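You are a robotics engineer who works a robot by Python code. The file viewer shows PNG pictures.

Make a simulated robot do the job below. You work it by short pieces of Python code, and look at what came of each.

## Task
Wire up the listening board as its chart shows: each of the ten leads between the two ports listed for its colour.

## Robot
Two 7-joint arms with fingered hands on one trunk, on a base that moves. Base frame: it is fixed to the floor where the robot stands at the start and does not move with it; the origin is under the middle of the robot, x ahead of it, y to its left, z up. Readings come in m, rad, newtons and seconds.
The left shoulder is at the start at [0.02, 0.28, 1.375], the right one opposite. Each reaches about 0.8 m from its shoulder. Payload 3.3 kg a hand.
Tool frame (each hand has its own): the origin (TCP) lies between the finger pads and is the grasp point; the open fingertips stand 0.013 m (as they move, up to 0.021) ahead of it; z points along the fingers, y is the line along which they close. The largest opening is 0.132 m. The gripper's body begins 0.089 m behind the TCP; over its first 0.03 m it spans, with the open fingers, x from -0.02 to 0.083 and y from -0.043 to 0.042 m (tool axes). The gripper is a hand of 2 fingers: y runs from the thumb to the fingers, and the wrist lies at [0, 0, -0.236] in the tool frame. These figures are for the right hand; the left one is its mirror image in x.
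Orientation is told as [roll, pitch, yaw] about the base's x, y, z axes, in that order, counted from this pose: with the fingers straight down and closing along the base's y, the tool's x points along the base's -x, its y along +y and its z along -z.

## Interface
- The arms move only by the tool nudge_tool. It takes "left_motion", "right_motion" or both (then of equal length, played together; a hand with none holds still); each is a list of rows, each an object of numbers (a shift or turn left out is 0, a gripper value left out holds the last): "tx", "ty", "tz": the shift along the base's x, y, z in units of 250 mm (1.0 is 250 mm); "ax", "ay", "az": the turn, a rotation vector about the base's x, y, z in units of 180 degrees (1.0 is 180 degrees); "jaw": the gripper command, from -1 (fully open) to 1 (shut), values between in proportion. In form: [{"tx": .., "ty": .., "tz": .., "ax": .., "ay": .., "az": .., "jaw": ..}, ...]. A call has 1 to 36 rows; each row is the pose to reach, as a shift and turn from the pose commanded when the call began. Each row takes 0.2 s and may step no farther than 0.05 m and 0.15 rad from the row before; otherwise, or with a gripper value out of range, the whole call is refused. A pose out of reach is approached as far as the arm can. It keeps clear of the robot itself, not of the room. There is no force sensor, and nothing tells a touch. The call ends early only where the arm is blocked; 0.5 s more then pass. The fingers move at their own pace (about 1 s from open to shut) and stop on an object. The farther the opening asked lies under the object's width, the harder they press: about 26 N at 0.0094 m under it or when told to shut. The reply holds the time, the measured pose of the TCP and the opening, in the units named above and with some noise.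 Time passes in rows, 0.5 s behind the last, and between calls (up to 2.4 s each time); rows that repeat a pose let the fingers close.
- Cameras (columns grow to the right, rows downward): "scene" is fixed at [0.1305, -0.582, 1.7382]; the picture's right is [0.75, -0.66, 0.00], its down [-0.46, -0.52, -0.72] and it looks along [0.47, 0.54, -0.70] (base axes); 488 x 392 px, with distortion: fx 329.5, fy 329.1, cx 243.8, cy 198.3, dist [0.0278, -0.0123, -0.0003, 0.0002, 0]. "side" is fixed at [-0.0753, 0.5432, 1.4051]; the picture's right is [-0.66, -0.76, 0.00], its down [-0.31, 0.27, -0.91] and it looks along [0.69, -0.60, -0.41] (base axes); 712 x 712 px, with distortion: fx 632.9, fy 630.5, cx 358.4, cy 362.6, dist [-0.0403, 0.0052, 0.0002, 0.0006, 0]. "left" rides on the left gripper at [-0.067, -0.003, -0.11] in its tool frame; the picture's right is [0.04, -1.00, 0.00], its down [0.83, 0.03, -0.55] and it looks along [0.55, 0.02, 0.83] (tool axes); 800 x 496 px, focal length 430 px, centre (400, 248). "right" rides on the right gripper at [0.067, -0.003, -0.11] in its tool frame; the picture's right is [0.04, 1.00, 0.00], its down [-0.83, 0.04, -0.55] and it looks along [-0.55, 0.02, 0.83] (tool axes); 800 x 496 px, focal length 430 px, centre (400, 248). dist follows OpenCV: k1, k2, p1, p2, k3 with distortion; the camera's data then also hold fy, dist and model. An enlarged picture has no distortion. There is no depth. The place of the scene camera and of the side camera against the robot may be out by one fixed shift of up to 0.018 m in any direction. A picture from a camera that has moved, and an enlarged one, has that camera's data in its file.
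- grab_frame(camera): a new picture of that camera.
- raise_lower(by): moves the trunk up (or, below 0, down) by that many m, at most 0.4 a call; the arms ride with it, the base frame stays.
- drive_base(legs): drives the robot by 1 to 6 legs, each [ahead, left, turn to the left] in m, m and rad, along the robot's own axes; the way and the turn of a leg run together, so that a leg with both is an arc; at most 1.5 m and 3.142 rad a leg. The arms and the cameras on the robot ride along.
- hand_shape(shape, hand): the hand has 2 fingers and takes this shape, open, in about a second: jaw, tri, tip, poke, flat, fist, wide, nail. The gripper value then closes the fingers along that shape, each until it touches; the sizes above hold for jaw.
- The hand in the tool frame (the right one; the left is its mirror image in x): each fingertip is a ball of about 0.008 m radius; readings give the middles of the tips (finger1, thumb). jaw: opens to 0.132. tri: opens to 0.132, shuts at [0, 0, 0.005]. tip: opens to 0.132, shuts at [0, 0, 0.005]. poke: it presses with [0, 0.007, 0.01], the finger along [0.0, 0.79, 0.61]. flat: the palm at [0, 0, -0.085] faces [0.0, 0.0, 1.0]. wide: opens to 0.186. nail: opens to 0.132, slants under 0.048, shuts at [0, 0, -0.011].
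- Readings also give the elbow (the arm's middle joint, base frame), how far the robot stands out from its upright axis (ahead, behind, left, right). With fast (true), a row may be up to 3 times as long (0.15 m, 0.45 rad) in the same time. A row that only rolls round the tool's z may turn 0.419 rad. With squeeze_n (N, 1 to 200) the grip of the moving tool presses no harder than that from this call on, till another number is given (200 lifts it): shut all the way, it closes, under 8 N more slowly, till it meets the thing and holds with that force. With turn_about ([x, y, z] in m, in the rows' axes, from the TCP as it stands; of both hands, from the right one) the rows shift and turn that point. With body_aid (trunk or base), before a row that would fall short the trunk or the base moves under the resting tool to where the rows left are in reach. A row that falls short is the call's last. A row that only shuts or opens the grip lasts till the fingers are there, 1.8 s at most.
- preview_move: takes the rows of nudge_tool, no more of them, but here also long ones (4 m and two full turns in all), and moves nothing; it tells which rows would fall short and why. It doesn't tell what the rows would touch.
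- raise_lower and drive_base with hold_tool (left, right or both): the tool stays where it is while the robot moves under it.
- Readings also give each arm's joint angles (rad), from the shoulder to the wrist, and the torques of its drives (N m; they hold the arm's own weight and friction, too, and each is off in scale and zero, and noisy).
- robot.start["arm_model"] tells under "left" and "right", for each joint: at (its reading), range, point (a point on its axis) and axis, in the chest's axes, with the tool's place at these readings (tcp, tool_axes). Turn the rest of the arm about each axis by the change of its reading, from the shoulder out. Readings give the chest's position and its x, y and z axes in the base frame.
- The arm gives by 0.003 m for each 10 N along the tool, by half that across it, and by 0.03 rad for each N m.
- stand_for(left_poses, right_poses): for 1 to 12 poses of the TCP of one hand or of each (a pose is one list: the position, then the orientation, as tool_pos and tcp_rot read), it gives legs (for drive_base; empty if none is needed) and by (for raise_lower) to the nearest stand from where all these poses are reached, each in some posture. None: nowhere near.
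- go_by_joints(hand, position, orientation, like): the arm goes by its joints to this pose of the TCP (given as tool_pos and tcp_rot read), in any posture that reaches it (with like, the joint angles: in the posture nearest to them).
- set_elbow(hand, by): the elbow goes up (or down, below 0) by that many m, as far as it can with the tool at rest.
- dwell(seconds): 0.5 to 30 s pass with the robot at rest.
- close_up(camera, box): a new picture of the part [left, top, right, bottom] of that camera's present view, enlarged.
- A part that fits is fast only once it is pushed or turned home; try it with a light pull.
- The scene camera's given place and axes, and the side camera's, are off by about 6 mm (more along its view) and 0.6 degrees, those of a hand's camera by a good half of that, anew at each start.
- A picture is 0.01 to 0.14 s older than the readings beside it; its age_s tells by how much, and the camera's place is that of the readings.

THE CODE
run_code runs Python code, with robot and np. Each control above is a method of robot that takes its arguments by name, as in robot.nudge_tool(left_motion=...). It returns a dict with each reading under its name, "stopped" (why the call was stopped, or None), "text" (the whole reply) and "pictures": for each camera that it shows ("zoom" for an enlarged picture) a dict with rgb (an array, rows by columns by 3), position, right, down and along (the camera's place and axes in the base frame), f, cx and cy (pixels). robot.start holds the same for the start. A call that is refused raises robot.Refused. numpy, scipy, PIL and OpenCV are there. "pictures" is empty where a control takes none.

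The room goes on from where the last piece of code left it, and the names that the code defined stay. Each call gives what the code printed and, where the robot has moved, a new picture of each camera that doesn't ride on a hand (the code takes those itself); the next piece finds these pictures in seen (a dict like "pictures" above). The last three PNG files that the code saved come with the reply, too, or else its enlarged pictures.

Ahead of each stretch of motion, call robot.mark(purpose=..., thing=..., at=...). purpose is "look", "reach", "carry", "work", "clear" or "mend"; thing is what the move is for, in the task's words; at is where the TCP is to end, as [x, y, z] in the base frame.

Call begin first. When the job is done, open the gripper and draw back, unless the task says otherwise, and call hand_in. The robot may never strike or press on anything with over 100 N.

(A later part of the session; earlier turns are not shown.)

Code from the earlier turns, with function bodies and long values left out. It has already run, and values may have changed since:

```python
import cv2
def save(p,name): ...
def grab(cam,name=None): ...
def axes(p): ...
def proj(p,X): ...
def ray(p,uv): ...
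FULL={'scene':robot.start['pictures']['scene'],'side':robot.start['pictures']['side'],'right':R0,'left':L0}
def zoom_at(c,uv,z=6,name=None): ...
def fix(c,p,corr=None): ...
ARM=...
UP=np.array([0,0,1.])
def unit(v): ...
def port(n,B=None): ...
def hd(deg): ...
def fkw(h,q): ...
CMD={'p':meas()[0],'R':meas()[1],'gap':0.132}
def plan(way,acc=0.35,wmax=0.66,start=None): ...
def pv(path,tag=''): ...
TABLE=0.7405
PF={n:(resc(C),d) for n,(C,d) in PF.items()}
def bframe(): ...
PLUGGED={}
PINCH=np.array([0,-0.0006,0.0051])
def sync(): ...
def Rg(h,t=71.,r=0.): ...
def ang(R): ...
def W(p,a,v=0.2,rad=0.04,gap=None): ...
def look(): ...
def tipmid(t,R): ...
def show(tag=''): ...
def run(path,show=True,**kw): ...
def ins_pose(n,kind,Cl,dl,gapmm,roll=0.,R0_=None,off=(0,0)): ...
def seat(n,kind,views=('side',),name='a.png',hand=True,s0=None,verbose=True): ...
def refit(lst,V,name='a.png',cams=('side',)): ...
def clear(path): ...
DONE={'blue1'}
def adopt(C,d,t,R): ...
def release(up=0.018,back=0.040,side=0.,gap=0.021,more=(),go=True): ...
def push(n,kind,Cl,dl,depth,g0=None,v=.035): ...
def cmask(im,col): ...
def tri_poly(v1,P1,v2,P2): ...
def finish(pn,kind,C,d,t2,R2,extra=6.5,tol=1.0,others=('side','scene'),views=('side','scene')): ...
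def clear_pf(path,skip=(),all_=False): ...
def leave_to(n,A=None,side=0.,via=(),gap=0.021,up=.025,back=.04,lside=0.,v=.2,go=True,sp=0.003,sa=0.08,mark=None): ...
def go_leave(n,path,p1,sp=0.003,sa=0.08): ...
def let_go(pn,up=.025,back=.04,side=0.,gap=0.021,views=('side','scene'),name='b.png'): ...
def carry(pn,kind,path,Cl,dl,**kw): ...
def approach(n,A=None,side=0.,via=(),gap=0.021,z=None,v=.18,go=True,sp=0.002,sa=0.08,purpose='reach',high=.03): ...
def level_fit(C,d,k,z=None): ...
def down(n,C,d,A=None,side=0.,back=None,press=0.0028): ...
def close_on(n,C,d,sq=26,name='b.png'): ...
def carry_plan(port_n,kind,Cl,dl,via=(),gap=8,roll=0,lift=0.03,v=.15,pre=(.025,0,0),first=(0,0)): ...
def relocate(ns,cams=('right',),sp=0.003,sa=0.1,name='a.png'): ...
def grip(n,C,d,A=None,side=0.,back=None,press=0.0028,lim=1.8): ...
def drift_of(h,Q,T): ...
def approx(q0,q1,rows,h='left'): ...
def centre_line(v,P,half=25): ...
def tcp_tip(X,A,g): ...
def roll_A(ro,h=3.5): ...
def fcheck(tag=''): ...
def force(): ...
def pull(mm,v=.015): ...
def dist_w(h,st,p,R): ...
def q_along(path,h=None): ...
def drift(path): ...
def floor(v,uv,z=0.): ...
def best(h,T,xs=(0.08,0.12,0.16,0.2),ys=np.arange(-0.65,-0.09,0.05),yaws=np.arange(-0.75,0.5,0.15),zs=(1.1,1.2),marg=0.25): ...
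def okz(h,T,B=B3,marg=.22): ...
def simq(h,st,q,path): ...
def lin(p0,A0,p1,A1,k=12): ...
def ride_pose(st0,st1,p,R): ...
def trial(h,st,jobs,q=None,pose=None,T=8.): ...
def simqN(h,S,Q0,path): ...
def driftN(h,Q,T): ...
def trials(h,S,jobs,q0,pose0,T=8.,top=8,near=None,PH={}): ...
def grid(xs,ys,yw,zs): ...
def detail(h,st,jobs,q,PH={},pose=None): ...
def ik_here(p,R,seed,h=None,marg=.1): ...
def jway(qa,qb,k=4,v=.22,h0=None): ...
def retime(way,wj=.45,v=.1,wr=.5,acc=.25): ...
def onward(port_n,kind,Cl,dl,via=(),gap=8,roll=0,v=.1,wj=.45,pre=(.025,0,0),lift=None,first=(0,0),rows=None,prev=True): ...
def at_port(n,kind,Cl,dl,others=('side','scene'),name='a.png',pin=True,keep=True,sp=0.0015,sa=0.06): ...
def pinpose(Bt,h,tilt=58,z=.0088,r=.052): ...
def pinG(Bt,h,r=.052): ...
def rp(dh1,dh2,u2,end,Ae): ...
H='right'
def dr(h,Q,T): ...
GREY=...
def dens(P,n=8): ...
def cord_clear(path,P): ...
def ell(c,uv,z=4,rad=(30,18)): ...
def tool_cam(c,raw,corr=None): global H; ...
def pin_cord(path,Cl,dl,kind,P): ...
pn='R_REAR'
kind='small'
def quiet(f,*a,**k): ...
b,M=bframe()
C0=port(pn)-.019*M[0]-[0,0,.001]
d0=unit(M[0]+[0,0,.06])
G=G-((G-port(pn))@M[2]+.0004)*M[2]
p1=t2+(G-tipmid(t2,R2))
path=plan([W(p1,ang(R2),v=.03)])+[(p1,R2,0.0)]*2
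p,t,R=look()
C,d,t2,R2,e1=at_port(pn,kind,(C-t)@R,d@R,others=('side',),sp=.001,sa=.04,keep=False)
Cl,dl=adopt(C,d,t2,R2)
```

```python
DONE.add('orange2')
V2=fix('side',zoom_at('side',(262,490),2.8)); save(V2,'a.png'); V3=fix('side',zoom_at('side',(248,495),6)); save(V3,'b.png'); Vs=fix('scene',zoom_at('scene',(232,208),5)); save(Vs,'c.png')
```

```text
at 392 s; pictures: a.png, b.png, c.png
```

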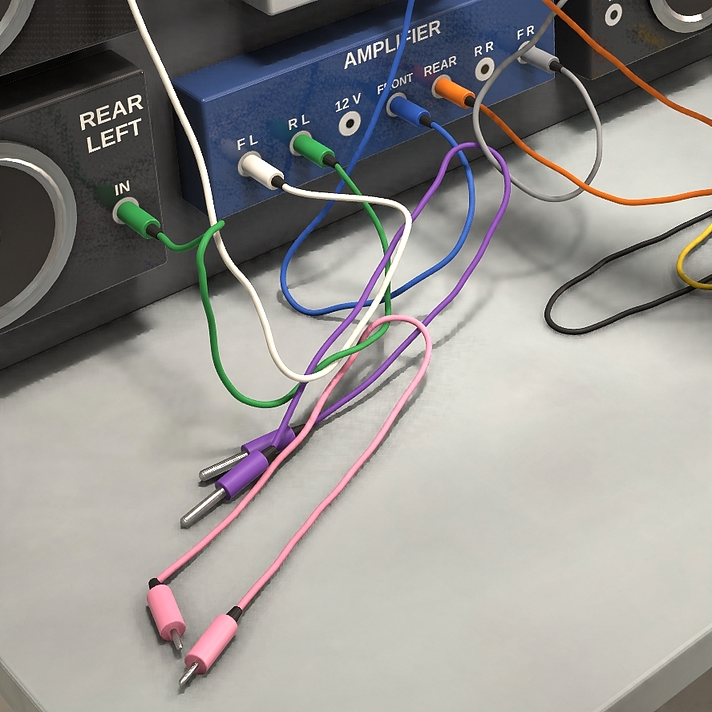

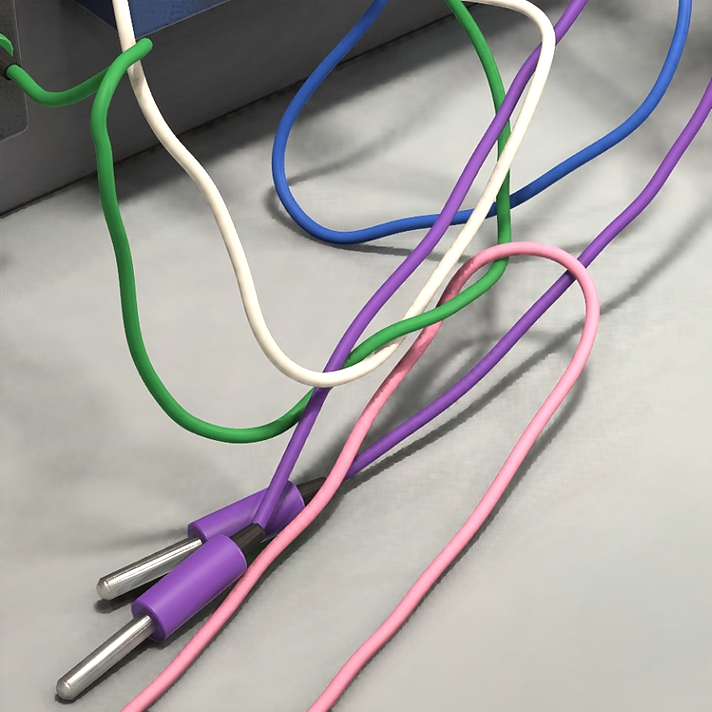

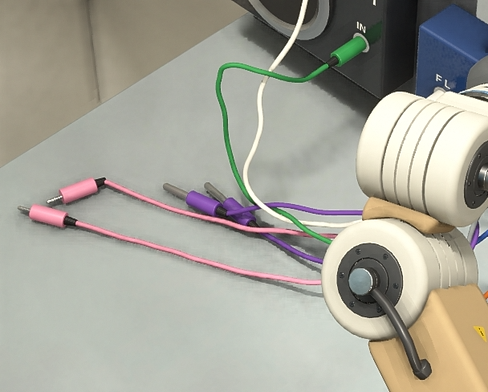

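```python
b,M=bframe(); PB=np.array([.703,-.011,.812]); Ab=[12,72,32]
def tcp_pin(P,A,beyond=0.): R=Rg(*A); return np.array(P)+beyond*R[:,2]-R@PINCH
pre=tcp_pin(PB,Ab,-.05)
more=[W([.70,-.075,.95],[2,68,30],v=.15,rad=.04),W(pre+[-.01,0,.035],Ab,v=.15,rad=.03,gap=.026),W(pre,Ab,v=.08)]
path=release(up=.012,back=.045,side=-.006,more=more,go=False); print(len(path),clear(path[3:]),cord_clear(path,GREY)); Q=q_along(path); print(Q[-1].round(2)); pv(path)
st0=dict(p=path[-1][0],R=path[-1][1],gap=.026)
for E_,Ae in (([.50,-.07,.785],[65,60,0]),([.49,-.09,.785],[75,62,0]),([.49,-.09,.785],[60,45,0])):
    p2=plan([W(tcp_pin(PB,Ab,.006),Ab,v=.06,rad=.001),W(tcp_pin([.62,-.02,.80],[30,68,22]),[30,68,22],v=.1,rad=.05),W(tcp_pin(E_,Ae),Ae,v=.1)],start=st0); Q=q_along(path+p2); print(E_,Ae,Q[len(path)+5].round(2),Q[-1].round(2)); pv((path+p2)[::2])
```

```text
lag 4.8 {'board': (7.9, 'T0', 0), 'table': (60.8, 'F1', 14), 'plugs': (5.2, 'T0', 'R_FRONT', 0)}
16 {'board': (14.7, 'T0', 0), 'table': (60.8, 'F1', 12), 'plugs': (6.3, 'T0', 'R_FRONT', 0)} (22.4, 'F1', 1, [0.78, -0.153, 0.933])
[ 1.37  0.02 -2.54  1.45  1.44 -1.77  2.97]
 16 right hand would fall short: row 10, 11, 12, 13, 14, 15, 16 (row 10: joint 5, 7 at its end (1 is at the shoulder); short by 0.025 m and 0.035 rad; another posture of the arm reaches the last pose; with body_aid the robot looks for a place from which the rows are in reach)
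[0.5, -0.07, 0.785] [65, 60, 0] [ 0.95  0.26 -1.75  1.33  1.13 -1.14  2.97] [ 1.14  0.71 -2.26  2.24  0.95 -0.9   2.36]
 20 right hand would fall short: row 6, 7, 8, 9, 10 (row 6: joint 5, 7 at its end (1 is at the shoulder); short by 0.054 m and 0.07 rad; another posture of the arm reaches the last pose; with body_aid the robot looks for a place from which the rows are in reach)
[0.49, -0.09, 0.785] [75, 62, 0] [ 0.95  0.26 -1.75  1.33  1.13 -1.14  2.97] [ 1.21  0.86 -2.34  2.25  0.76 -0.61  2.45]
 21 right hand would fall short: row 6, 7, 8, 9, 10 (row 6: joint 5, 7 at its end (1 is at the shoulder); short by 0.054 m and 0.07 rad; another posture of the arm reaches the last pose; with body_aid the robot looks for a place from which the rows are in reach)
[0.49, -0.09, 0.785] [60, 45, 0] [ 0.94  0.26 -1.74  1.33  1.12 -1.13  2.97] [ 0.12  0.18 -0.22  2.32 -1.44 -1.27  2.97]
 20 right hand would fall short: row 6, 7, 8, 9, 10, 20 (row 6: joint 5, 7 at its end (1 is at the shoulder); short by 0.054 m and 0.07 rad; the last pose is in reach with the trunk moved by -0.05 m; with body_aid the robot looks for a place from which the rows are in reach)
at 392 s; pictures: scene, side
```

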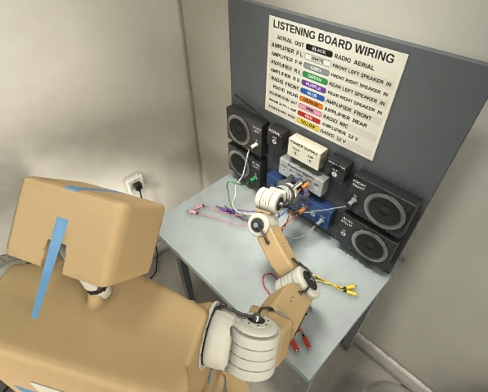

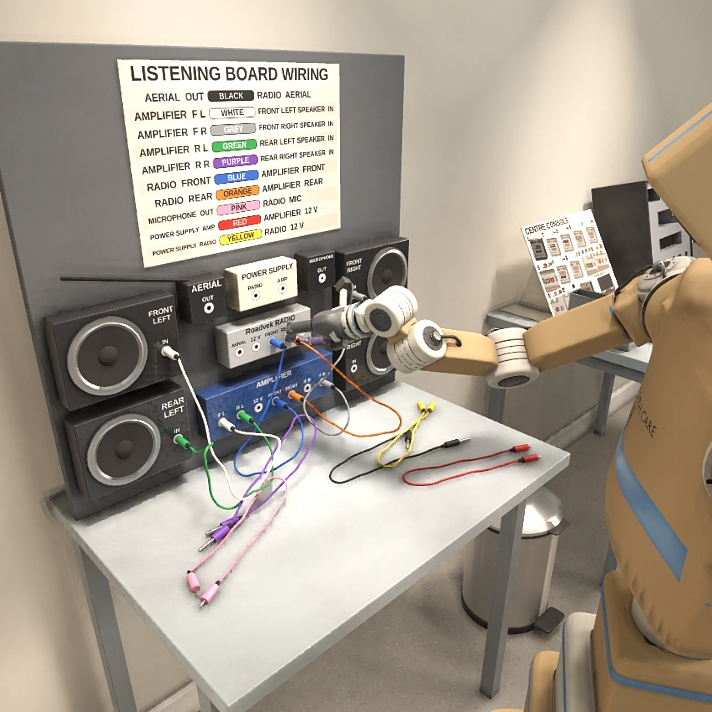

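```python
def qsum(path,tag=''):
    Q=q_along(path); e=max(np.linalg.norm(fkw(H,q)[0]-x[0]) for q,x in zip(Q[1:],path)); lo_,hi_=ARM[H]['rng'].T
    print(tag,len(path),'err',round(e*1000,1),'min',Q.min(0).round(2),'max',Q.max(0).round(2),'end',Q[-1].round(2)); return Q
for Ab in ([30,72,20],[35,72,15]):
  for hmid,ymid,rm in ((18,-.11,20),(25,-.13,15),(12,-.10,10)):
    pre=tcp_pin(PB,Ab,-.05)
    more=[W([.725,ymid,.965],[hmid,68,rm],v=.15,rad=.04),W(pre+[-.005,-.015,.045],Ab,v=.15,rad=.03,gap=.026),W(pre,Ab,v=.08)]
    path=quiet(release,up=.012,back=.035,side=-.006,more=more,go=False); qsum(path,str((Ab,hmid)))
```

```text
([30, 72, 20], 18) 17 err 0.4 min [ 0.75  0.29 -1.52  1.5   0.86 -1.52  2.25] max [ 1.05  0.66 -0.78  2.08  1.2  -0.93  2.49] end [ 0.75  0.53 -1.52  1.81  1.03 -0.93  2.49]
([30, 72, 20], 25) 19 err 0.4 min [ 0.2   0.18 -1.08  1.5   0.58 -1.52  1.8 ] max [ 1.04  0.52 -0.42  2.17  1.09 -0.67  2.32] end [ 0.2   0.18 -0.63  1.85  0.6  -0.67  1.97]
([30, 72, 20], 12) 17 err 0.4 min [ 0.93  0.29 -2.5   1.5   0.86 -1.67  2.31] max [ 1.55  0.62 -0.78  2.03  1.37 -1.18  2.97] end [ 1.26  0.47 -2.26  1.78  1.19 -1.18  2.97]
([35, 72, 15], 18) 17 err 0.4 min [ 0.62  0.29 -1.29  1.5   0.8  -1.52  2.21] max [ 1.05  0.64 -0.78  2.09  1.12 -0.84  2.41] end [ 0.62  0.58 -1.29  1.85  0.8  -0.84  2.41]
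([35, 72, 15], 25) 19 err 0.4 min [ 0.14  0.14 -1.08  1.5   0.37 -1.52  1.79] max [ 1.04  0.52 -0.31  2.17  1.09 -0.67  2.32] end [ 0.14  0.14 -0.46  1.88  0.37 -0.67  1.89]
([35, 72, 15], 12) 17 err 0.4 min [ 0.93  0.29 -2.16  1.5   0.86 -1.67  2.31] max [ 1.38  0.64 -0.78  2.04  1.14 -1.07  2.91] end [ 1.23  0.57 -2.16  1.83  1.03 -1.07  2.91]
at 392 s; pictures: none, as the robot has not moved
```

```python
Ab=[32,72,20]; pre=tcp_pin(PB,Ab,-.05)
more=[W([.725,-.122,.965],[22,68,17],v=.15,rad=.04),W(pre+[-.005,-.015,.045],Ab,v=.15,rad=.03,gap=.026),W(pre,Ab,v=.08)]
path=release(up=.012,back=.035,side=-.006,more=more,go=False); qsum(path); print(clear(path[3:]),cord_clear(path,GREY)); ok=pv(path)
st0=dict(p=path[-1][0],R=path[-1][1],gap=.026)
for E_,Ae in (([.50,-.07,.78],[65,65,0]),([.49,-.09,.78],[75,65,0])):
    p2=plan([W(tcp_pin(PB,Ab,.006),Ab,v=.06,rad=.001),W(tcp_pin([.62,-.025,.80],[45,70,12]),[45,70,12],v=.1,rad=.05),W(tcp_pin(E_,Ae),Ae,v=.1)],start=st0); qsum(path+p2); pv((path+p2)[1::2])
```

```text
lag 4.8 {'board': (7.9, 'T0', 0), 'table': (69.6, 'F0', 16), 'plugs': (5.2, 'T0', 'R_FRONT', 0)}
 18 err 0.4 min [ 0.34  0.29 -1.1   1.5   0.68 -1.52  2.  ] max [ 1.04  0.56 -0.72  2.14  1.1  -0.74  2.32] end [ 0.34  0.39 -0.88  1.85  0.68 -0.74  2.21]
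{'board': (14.8, 'T0', 0), 'table': (69.6, 'F0', 14), 'plugs': (6.4, 'T0', 'R_FRONT', 0)} (22.4, 'F1', 1, [0.78, -0.153, 0.933])
 18 every row is in reach
 35 err 0.4 min [ 0.18  0.29 -1.1   1.5   0.39 -1.52  2.  ] max [ 1.04  0.73 -0.72  2.2   1.1  -0.66  2.36] end [ 0.18  0.73 -1.07  2.2   0.39 -0.67  2.02]
 17 every row is in reach
 37 err 0.4 min [ 0.21  0.29 -1.1   1.5   0.15 -1.52  2.  ] max [ 1.04  0.92 -0.72  2.21  1.1  -0.49  2.36] end [ 0.21  0.92 -1.04  2.21  0.15 -0.49  2.22]
 18 every row is in reach
at 392 s; pictures: scene, side
```

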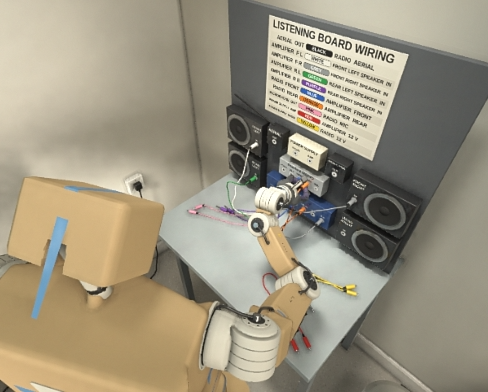

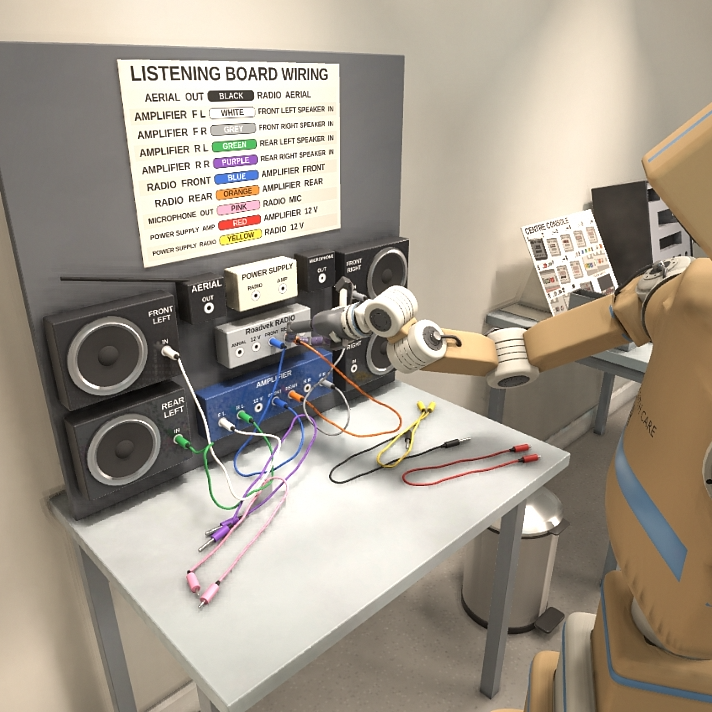

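```python
PLUGGED['R_REAR']='orange'
path=release(up=.012,back=.035,side=-.006,more=[W([.735,-.118,.972],[20,68,18],v=.13)],go=False)
robot.mark(purpose='clear',thing='orange plug, seated',at=[float(x) for x in path[-1][0]]); run(path)
for c in ('side','scene'): FULL[c]=grab(c)
s=seat('R_REAR','small',views=('side','scene'),name='b.png',hand=True)
t,R=sync(); path=plan([W([.695,-.112,.945],[25,70,17],v=.13,rad=.04),W(pre+[-.005,-.015,.04],Ab,v=.15,rad=.03,gap=.026),W(pre,Ab,v=.08)]); qsum(path); print(cord_clear(path,GREY))
if max(x for x in s if x is not None)<.8 and pv(path):
    robot.mark(purpose='reach',thing='purple lead, its cord, to draw the plug round',at=[float(x) for x in tcp_pin(PB,Ab,.006)]); run(path)
    for c in ('side','scene'): FULL[c]=grab(c)
    p,t,R=look(); Vr=fix(H,p); save(Vr,'a.png'); V2=fix('side',zoom_at('side',(290,460),4.5)); save(V2,'c.png')
```

```text
lag 4.8 {'board': (7.9, 'T0', 0), 'table': (206.3, 'F0', 0), 'plugs': (0.9, 'F0', 'R_REAR', 2)}
t 395.1 rows 12 at [ 0.734 -0.118  0.972] [19.6 68.  18.2] err [-0.7  0.  -0.3] gap 0.0201 q [ 0.72  0.56 -0.87  2.12  1.02 -1.38  1.95]
R_REAR stands out by mm [-0.3, -0.4, -0.3]
 9 err 0.3 min [ 0.5   0.5  -1.14  1.85  0.82 -1.38  1.95] max [ 0.72  0.6  -0.87  2.17  1.11 -0.81  2.34] end [ 0.5   0.5  -1.14  1.85  0.82 -0.81  2.34]
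(34.8, 'F0', 8, [0.717, -0.089, 0.821])
 9 every row is in reach
t 397.2 rows 9 at [ 0.66  -0.046  0.829] [31.9 72.  19.8] err [-2.2 -1.5  1.1] gap 0.0242 q [ 0.66  0.56 -1.38  1.86  0.95 -0.88  2.43]
at 397 s; pictures: scene, side, b.png, a.png, c.png
```

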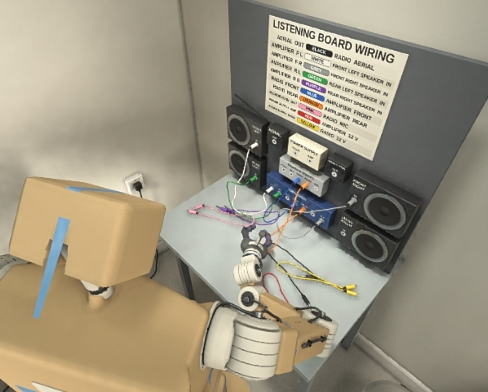

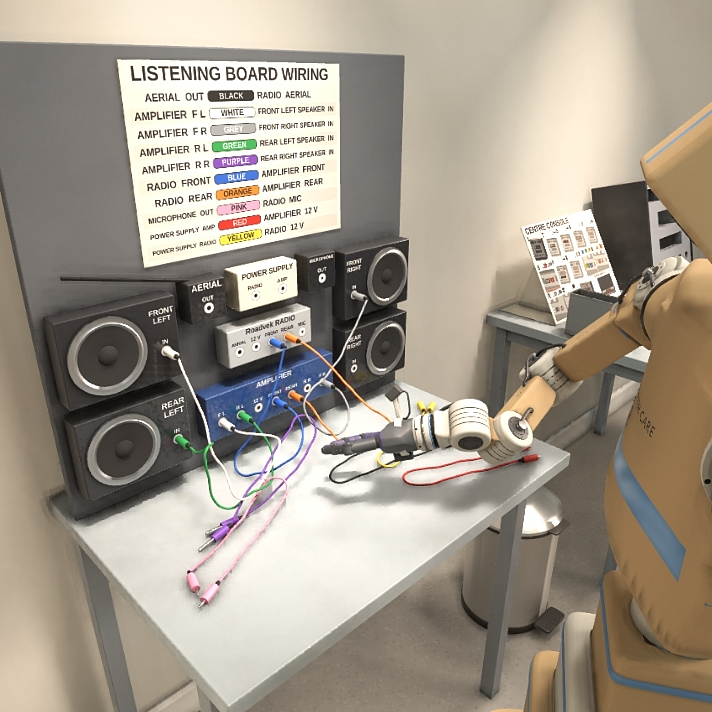

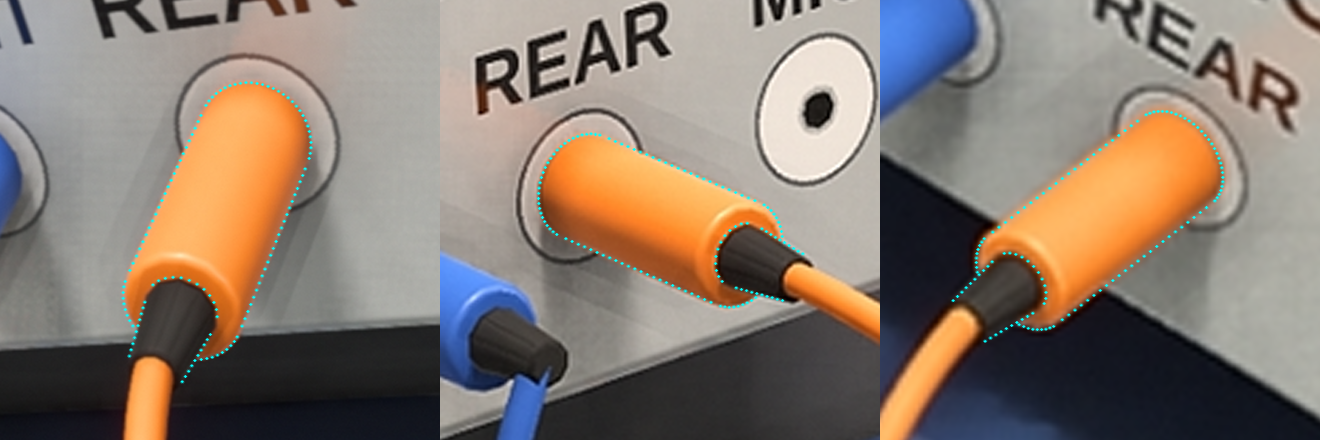

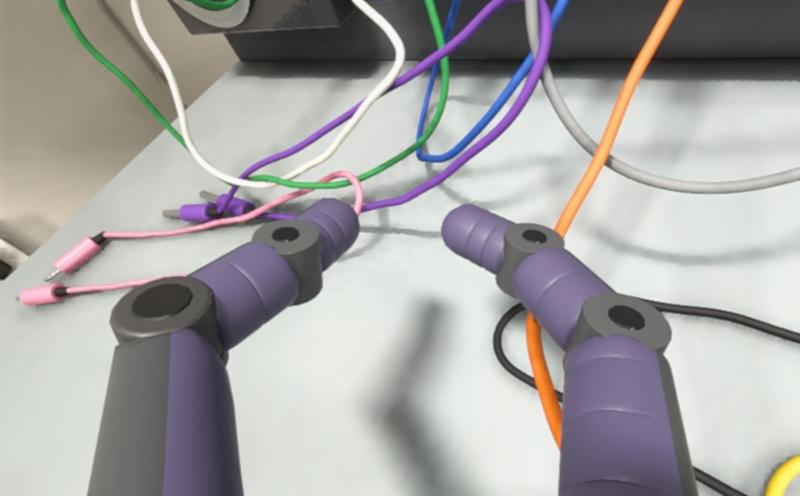

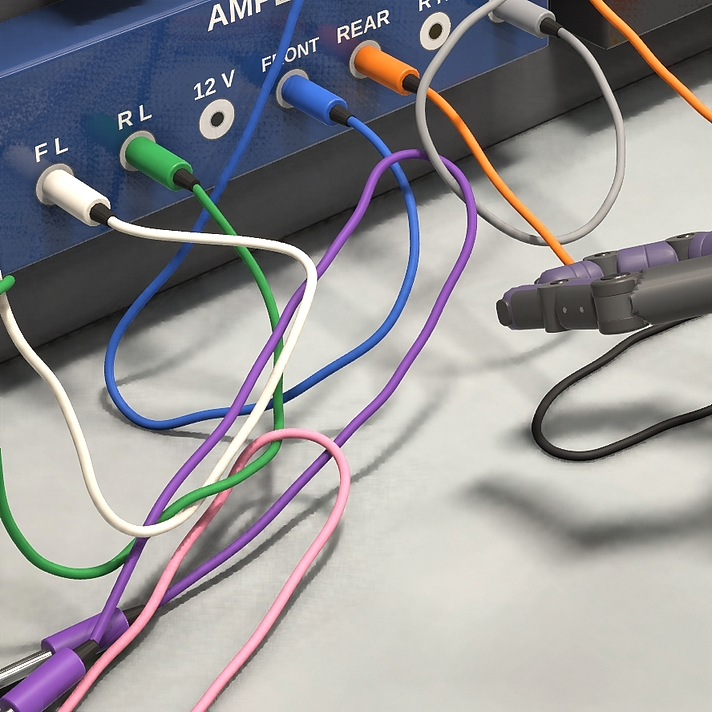

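```python
Bs=[(440,158),(465,185),(470,220),(455,270),(432,325),(400,380),(345,435),(290,495),(240,543),(160,600)]
Br=[(547,30),(535,75),(505,122),(470,155),(430,185),(400,200),(365,208)]
B3=tri_poly(V2,Bs,Vr,Br); print('B',B3)
As=[(400,155),(378,172),(355,220),(310,280),(275,340),(230,420),(175,485),(140,545),(100,630)]; Ar=[(500,4),(450,48),(405,78),(345,118),(300,147),(255,166),(225,205)]
print('A',tri_poly(V2,As,Vr,Ar))
Ks=[(255,445),(300,434),(335,455),(345,490),(335,520)]; Kr=[(340,175),(357,183),(358,205)]
print('pink bight',tri_poly(V2,Ks,Vr,Kr))
Gs=[(480,10),(440,50),(420,100),(432,160),(470,205),(520,237),(560,238),(600,210),(618,150),(600,85),(560,33)]; Gr=[(531,15),(540,65),(570,120),(615,165),(700,187),(790,180)]
print('grey',tri_poly(V2,Gs,Vr,Gr))
Os=[(418,88),(450,115),(490,175),(530,220),(570,262)]; Or=[(672,10),(635,70),(605,150),(570,215)]
print('orange',tri_poly(V2,Os,Vr,Or))
for uv,w in (((532,335),13),((545,400),15)):
    o,dd=ray(Vr,uv); print(uv,(o+dd/(dd@axes(Vr)[2])*.0034*430/w).round(3))
```

```text
B [[ 0.744 -0.059  0.843  0.   ]
 [ 0.733 -0.058  0.834  0.   ]
 [ 0.725 -0.049  0.819  0.   ]
 [ 0.718 -0.035  0.806  0.   ]
 [ 0.711 -0.016  0.791  0.   ]
 [ 0.709  0.005  0.778  0.   ]
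 [ 0.707  0.032  0.765  0.   ]]
A [[ 0.761 -0.034  0.844  0.   ]
 [ 0.751 -0.014  0.832  0.   ]
 [ 0.745  0.009  0.821  0.   ]
 [ 0.729  0.041  0.807  0.   ]
 [ 0.714  0.069  0.796  0.   ]
 [ 0.701  0.104  0.787  0.   ]
 [ 0.684  0.146  0.757  0.   ]]
pink bight [[0.718 0.055 0.774 0.   ]
 [0.716 0.041 0.773 0.   ]
 [0.705 0.034 0.769 0.   ]]
grey [[ 0.674 -0.085  0.885  0.   ]
 [ 0.673 -0.086  0.877  0.   ]
 [ 0.729 -0.071  0.82   0.   ]
 [ 0.692 -0.096  0.838  0.   ]
 [ 0.713 -0.114  0.814  0.003]
 [ 0.742 -0.136  0.794  0.002]]
orange [[ 0.775 -0.09   0.832  0.   ]
 [ 0.75  -0.086  0.825  0.   ]
 [ 0.721 -0.085  0.815  0.   ]
 [ 0.696 -0.083  0.811  0.002]]
(532, 335) [ 0.651 -0.089  0.814]
(545, 400) [ 0.636 -0.099  0.819]
at 397 s; pictures: none, as the robot has not moved
```

```python
PB=np.array([.7095,0.0,.781]); Ab=[30,72,22]; t,R=sync(); pg=tcp_pin(PB,Ab,.005)
path=plan([W(tcp_pin(PB,Ab,-.022),Ab,v=.08,rad=.012,gap=.029),W(pg,Ab,v=.05)]); print(clear(path),cord_clear(path,B3[:,:3])); qsum(path)
if pv(path):
    run(path); p,t,R=look(); Vr=fix(H,p); im=np.ascontiguousarray(p['rgb']).copy(); q=proj(Vr,tipmid(t,R)); cv2.drawMarker(im,(int(q[0]),int(q[1])),(255,0,0),cv2.MARKER_CROSS,10,1); save(im,'a.png')
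    V2=fix('side',zoom_at('side',(300,462),6)); im=np.ascontiguousarray(V2['rgb']).copy(); q=proj(V2,tipmid(t,R)); cv2.drawMarker(im,(int(q[0]),int(q[1])),(255,0,0),cv2.MARKER_CROSS,10,1); save(im,'b.png')
```

```text
{'board': (118.7, 'F0', 6), 'table': (21.2, 'F0', 6), 'plugs': (101.1, 'T0', 'A_RL', 6)} (6.7, 'T0', 6, [0.708, 0.015, 0.773])
 7 err 0.2 min [ 0.66  0.39 -1.38  1.41  0.66 -0.88  2.43] max [ 0.7   0.56 -1.3   1.86  0.95 -0.69  2.76] end [ 0.7   0.39 -1.3   1.41  0.66 -0.69  2.76]
 7 every row is in reach
t 398.9 rows 7 at [0.71  0.    0.781] [30.1 71.7 22.2] err [0.6 0.6 0.5] gap 0.0278 q [ 0.66  0.39 -1.23  1.44  0.64 -0.68  2.71]
at 400 s; pictures: scene, side, a.png, b.png
```

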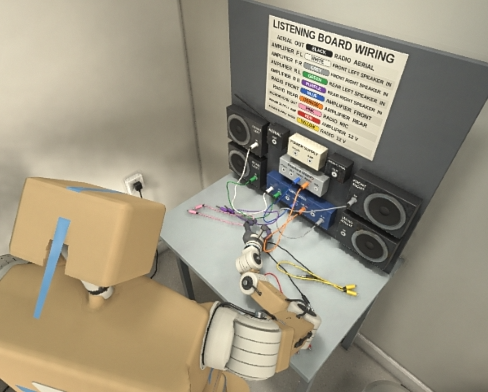

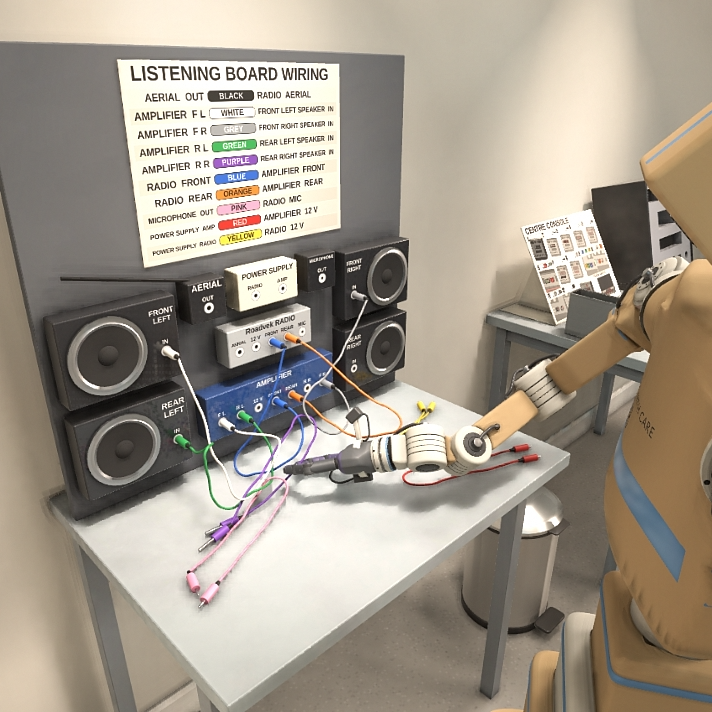

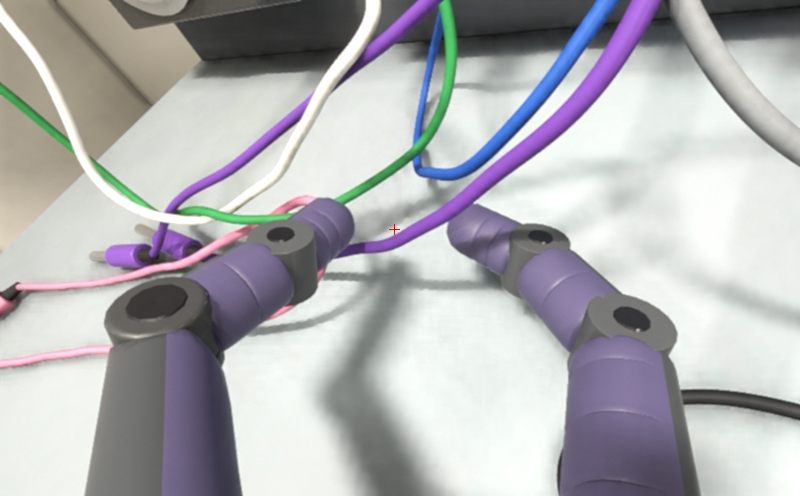

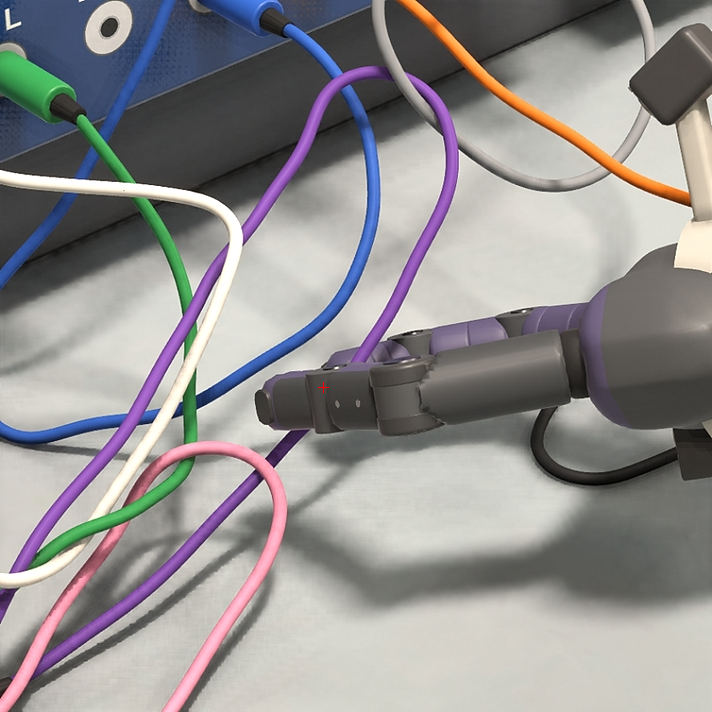

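```python
pg2=tcp_pin(PB,Ab,.009); Rb=Rg(*Ab)
run([(pg2,Rb,.02),(pg2,Rb,0.0),(pg2,Rb,0.0)],squeeze_n=8); save(grab(H),'b.png')
robot.mark(purpose='work',thing='draw the purple plug out and round by its cord',at=[.50,-.07,.78])
A1=[48,70,10]; path=plan([W(tcp_pin([.60,-.022,.785],A1),A1,v=.08)]); qsum(path)
if pv(path):
    run(path); p,t,R=look(); save(p,'a.png')
    for c in ('side','scene'): FULL[c]=grab(c)
    V2=fix('side',zoom_at('side',(290,490),2.8)); save(V2,'c.png')
```

```text
t 402.1 rows 3 at [0.714 0.003 0.779] [30.4 71.9 22.2] err [ 1.6  1.2 -0.7] gap 0.0 q [ 0.65  0.37 -1.19  1.41  0.62 -0.65  2.69]
 9 err 0.4 min [ 0.57  0.37 -1.37  1.41  0.62 -0.72  2.38] max [ 0.65  0.6  -1.19  1.88  0.67 -0.65  2.69] end [ 0.57  0.6  -1.37  1.88  0.67 -0.72  2.38]
 9 every row is in reach
t 404.7 rows 9 at [ 0.599 -0.027  0.785] [48.1 69.6 10.2] err [ 1.  -0.6 -1.6] gap 0.0 q [ 0.55  0.6  -1.33  1.89  0.66 -0.72  2.37]
at 405 s; pictures: scene, side, b.png, a.png, c.png
```

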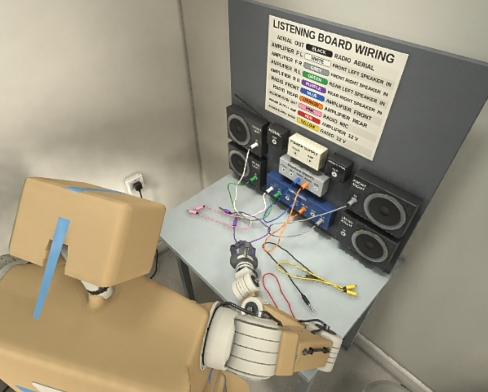

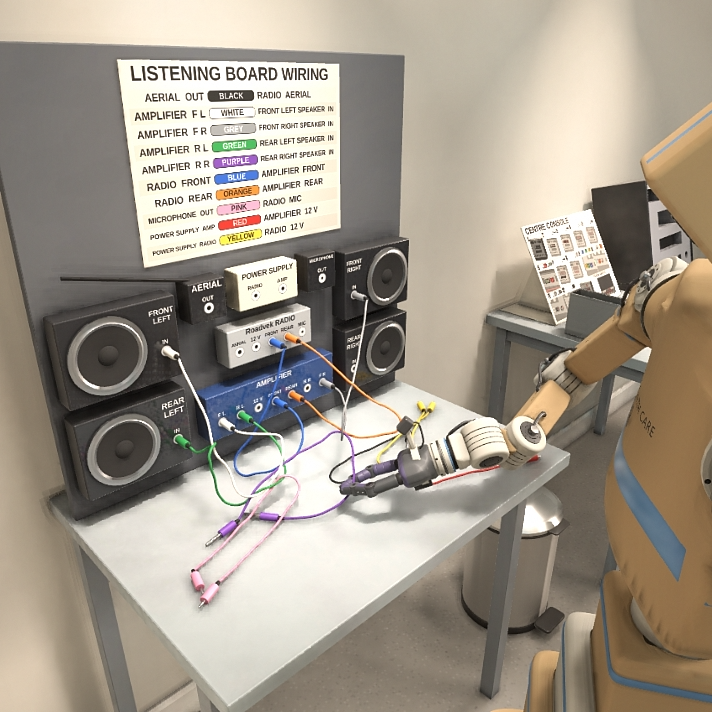

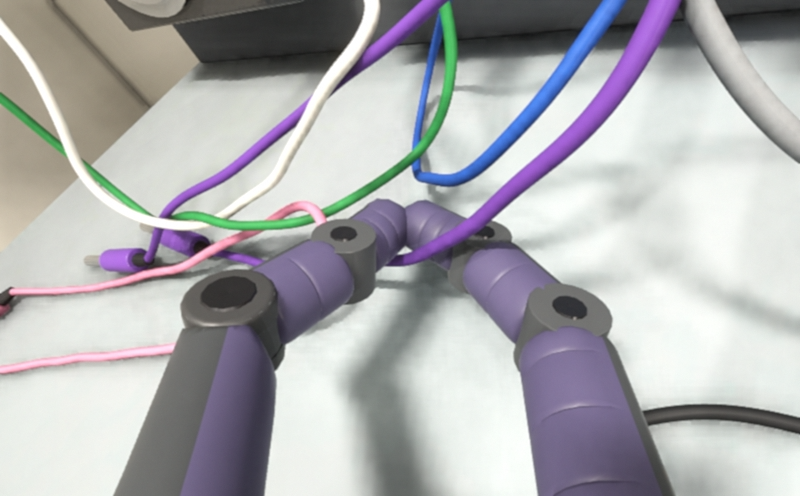

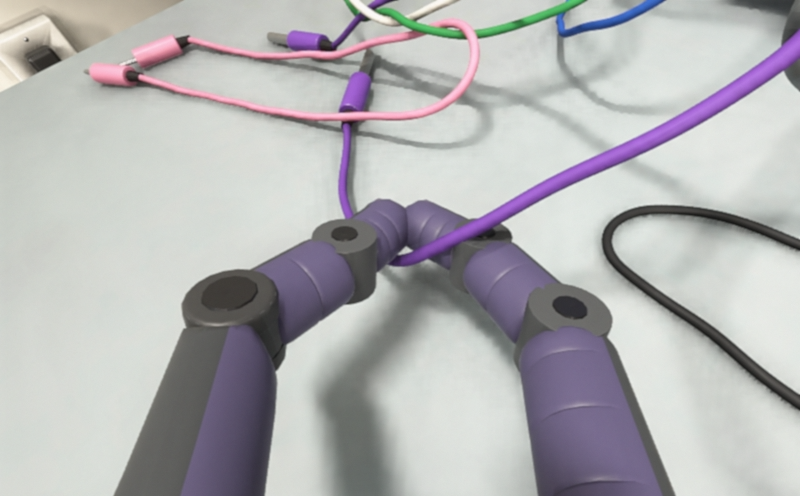

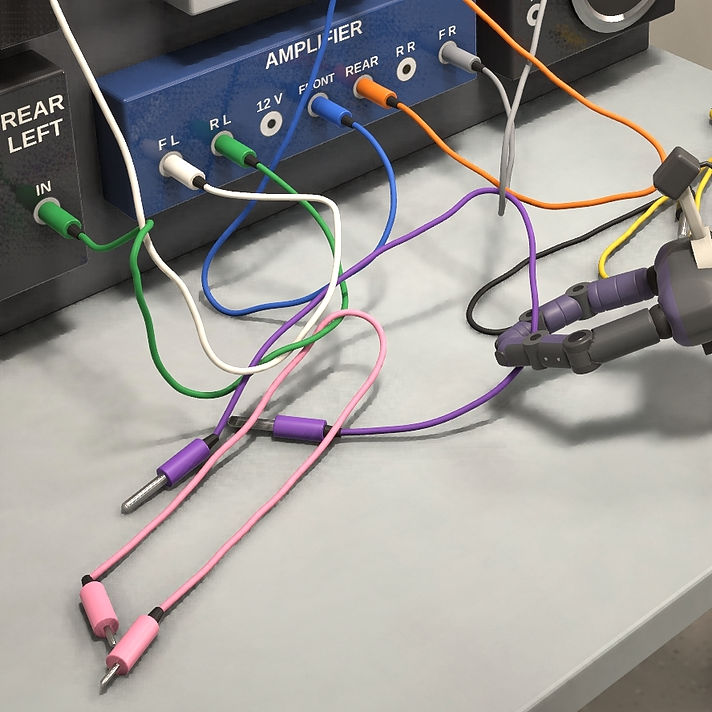

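```python
A2=[62,68,0]; E_=tcp_pin([.525,-.112,.768],A2); path=plan([W(tcp_pin([.56,-.07,.778],[55,69,5]),[55,69,5],v=.08,rad=.03),W(E_,A2,v=.07)]); R_=Rg(*A2)
tail=[(E_,R_,.015),(E_,R_,.028)]+plan([W(E_-.022*hd(62)+[0,0,.004],A2,v=.06,rad=.01),W(E_-.026*hd(62)+[0,0,.04],A2,v=.1)],start=dict(p=E_,R=R_,gap=.028))
qsum(path+tail); print(clear(path+tail),clear_pf(path+tail))
if pv(path+tail):
    run(path); save(grab(H),'b.png'); robot.mark(purpose='clear',thing='purple cord',at=[float(x) for x in tail[-1][0]]); run(tail,squeeze_n=26); p,t,R=look(); save(p,'a.png')
    for c in ('side','scene'): FULL[c]=grab(c)
    V2=fix('side',zoom_at('side',(310,490),2.6)); save(V2,'c.png')
```

```text
16 err 0.3 min [ 0.34  0.6  -1.49  1.89  0.66 -0.72  2.01] max [ 0.55  1.02 -1.33  2.37  0.79 -0.48  2.37] end [ 0.35  1.02 -1.48  2.37  0.79 -0.56  2.01]
{'board': (227.6, 'F0', 0), 'table': (20.2, 'T0', 8), 'plugs': (191.9, 'F0', 'A_FRONT', 0)} [(86.6, 'wrist', 'red1', 10), (112.6, 'wrist', 'red2', 8)]
 16 every row is in reach
t 407.5 rows 9 at [ 0.523 -0.116  0.77 ] [62.  67.6  0.3] err [-0.   0.2  0.3] gap 0.0 q [ 0.38  0.92 -1.46  2.18  0.72 -0.52  2.11]
t 410.4 rows 7 at [ 0.515 -0.139  0.808] [61.8 67.7  0.3] err [ 4.1  0.3 -2.3] gap 0.0279 q [ 0.33  1.02 -1.45  2.38  0.77 -0.57  2.01]
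at 410 s; pictures: scene, side, b.png, a.png, c.png
```

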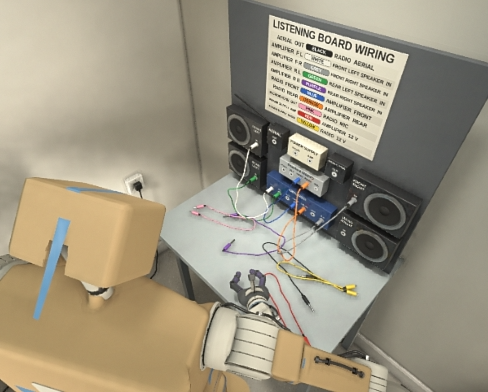

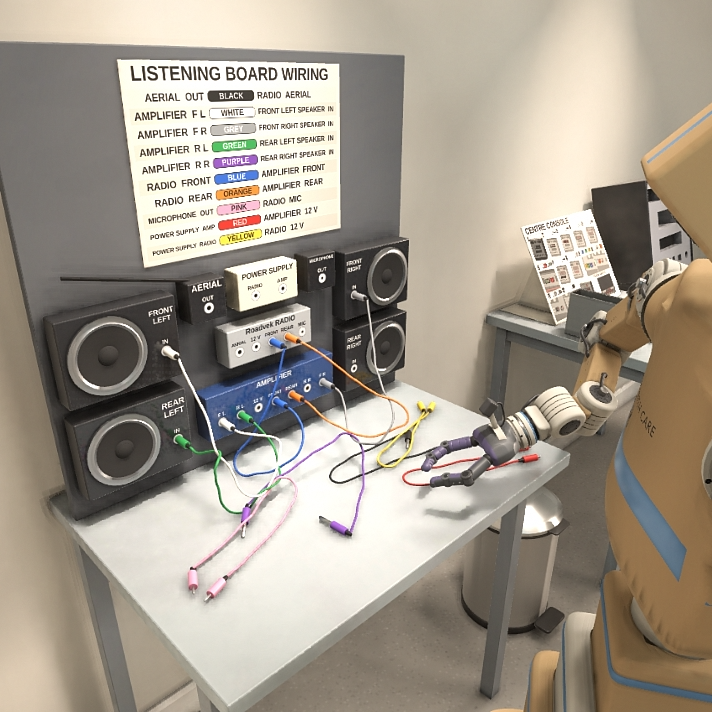

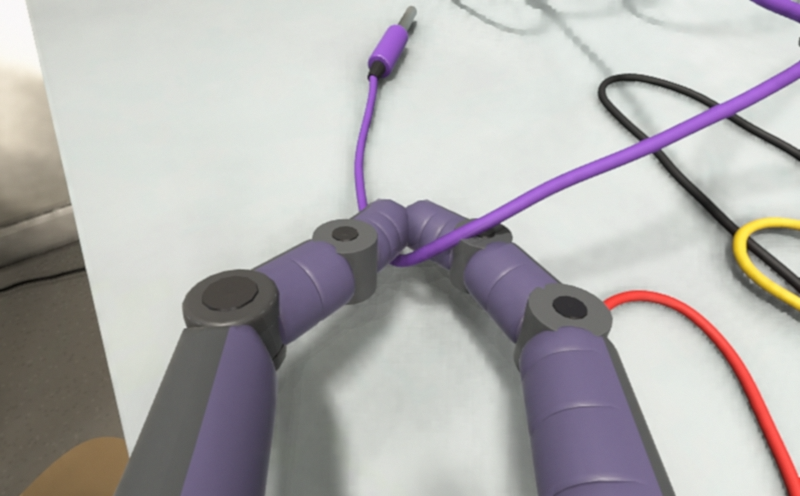

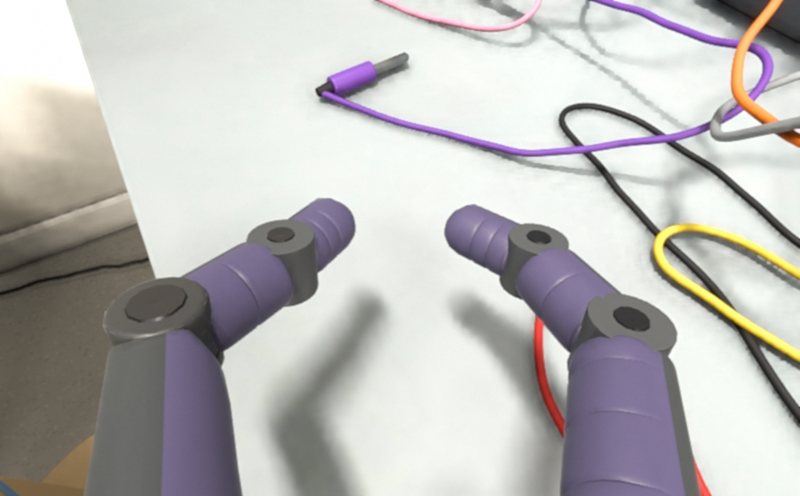

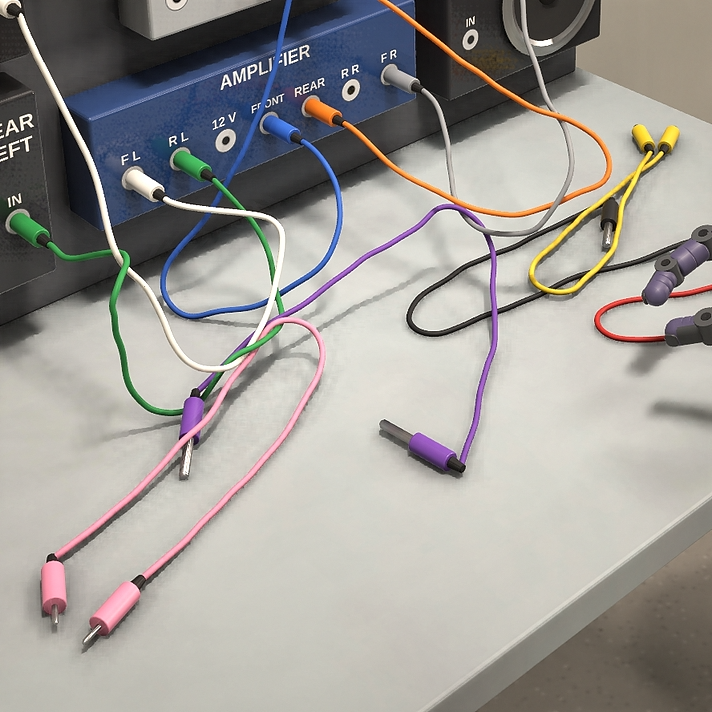

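```python
refit([('purple2',(433,452),(380,424))],V2,cams=('side','right'))
C,d=PF['purple2']; s_=np.cross(UP,d); Vr=fix(H,FULL[H])
Bs=[(463,462),(472,430),(482,390),(494,345),(495,300),(493,250),(478,220),(455,207)]; Br=[(330,97),(360,109),(400,123),(460,138),(520,152),(580,150),(650,141),(700,130),(750,97),(768,65)]
B3=tri_poly(V2,Bs,Vr,Br)
for P in B3: print(P.round(3),'along',round((P[:3]-C)@d*1000),'left',round((P[:3]-C)@s_*1000),'z',round((P[2]-TABLE)*1000))
```

```text
purple2 C [0.565 0.022 0.747] head 9.4 pitch 0.2 inl [97, 114]/[127, 115] med [0.039, 0.014] off face 0.277
[0.546 0.013 0.746 0.   ] along -20 left -7 z 6
[ 0.559 -0.003  0.743  0.   ] along -9 left -24 z 3
[ 0.577 -0.023  0.741  0.   ] along 4 left -46 z 2
[ 0.601 -0.052  0.744  0.   ] along 24 left -79 z 5
[ 0.623 -0.079  0.747  0.   ] along 41 left -110 z 8
[ 0.644 -0.099  0.757  0.   ] along 59 left -133 z 18
[ 0.667 -0.118  0.77   0.   ] along 78 left -156 z 31
[ 0.682 -0.129  0.78   0.   ] along 92 left -169 z 40
[ 0.702 -0.131  0.794  0.   ] along 111 left -174 z 54
[ 0.716 -0.123  0.801  0.001] along 126 left -168 z 62
at 410 s; pictures: a.png
```

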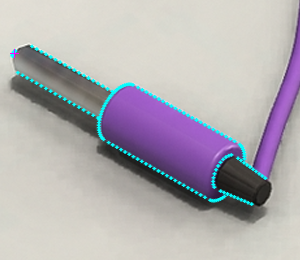

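```python
Va=fix('side',zoom_at('side',(355,385),3.6)); save(Va,'a.png'); Vb=fix('scene',zoom_at('scene',(312,228),4)); save(Vb,'b.png')
```

```text
at 410 s; pictures: a.png, b.png
```

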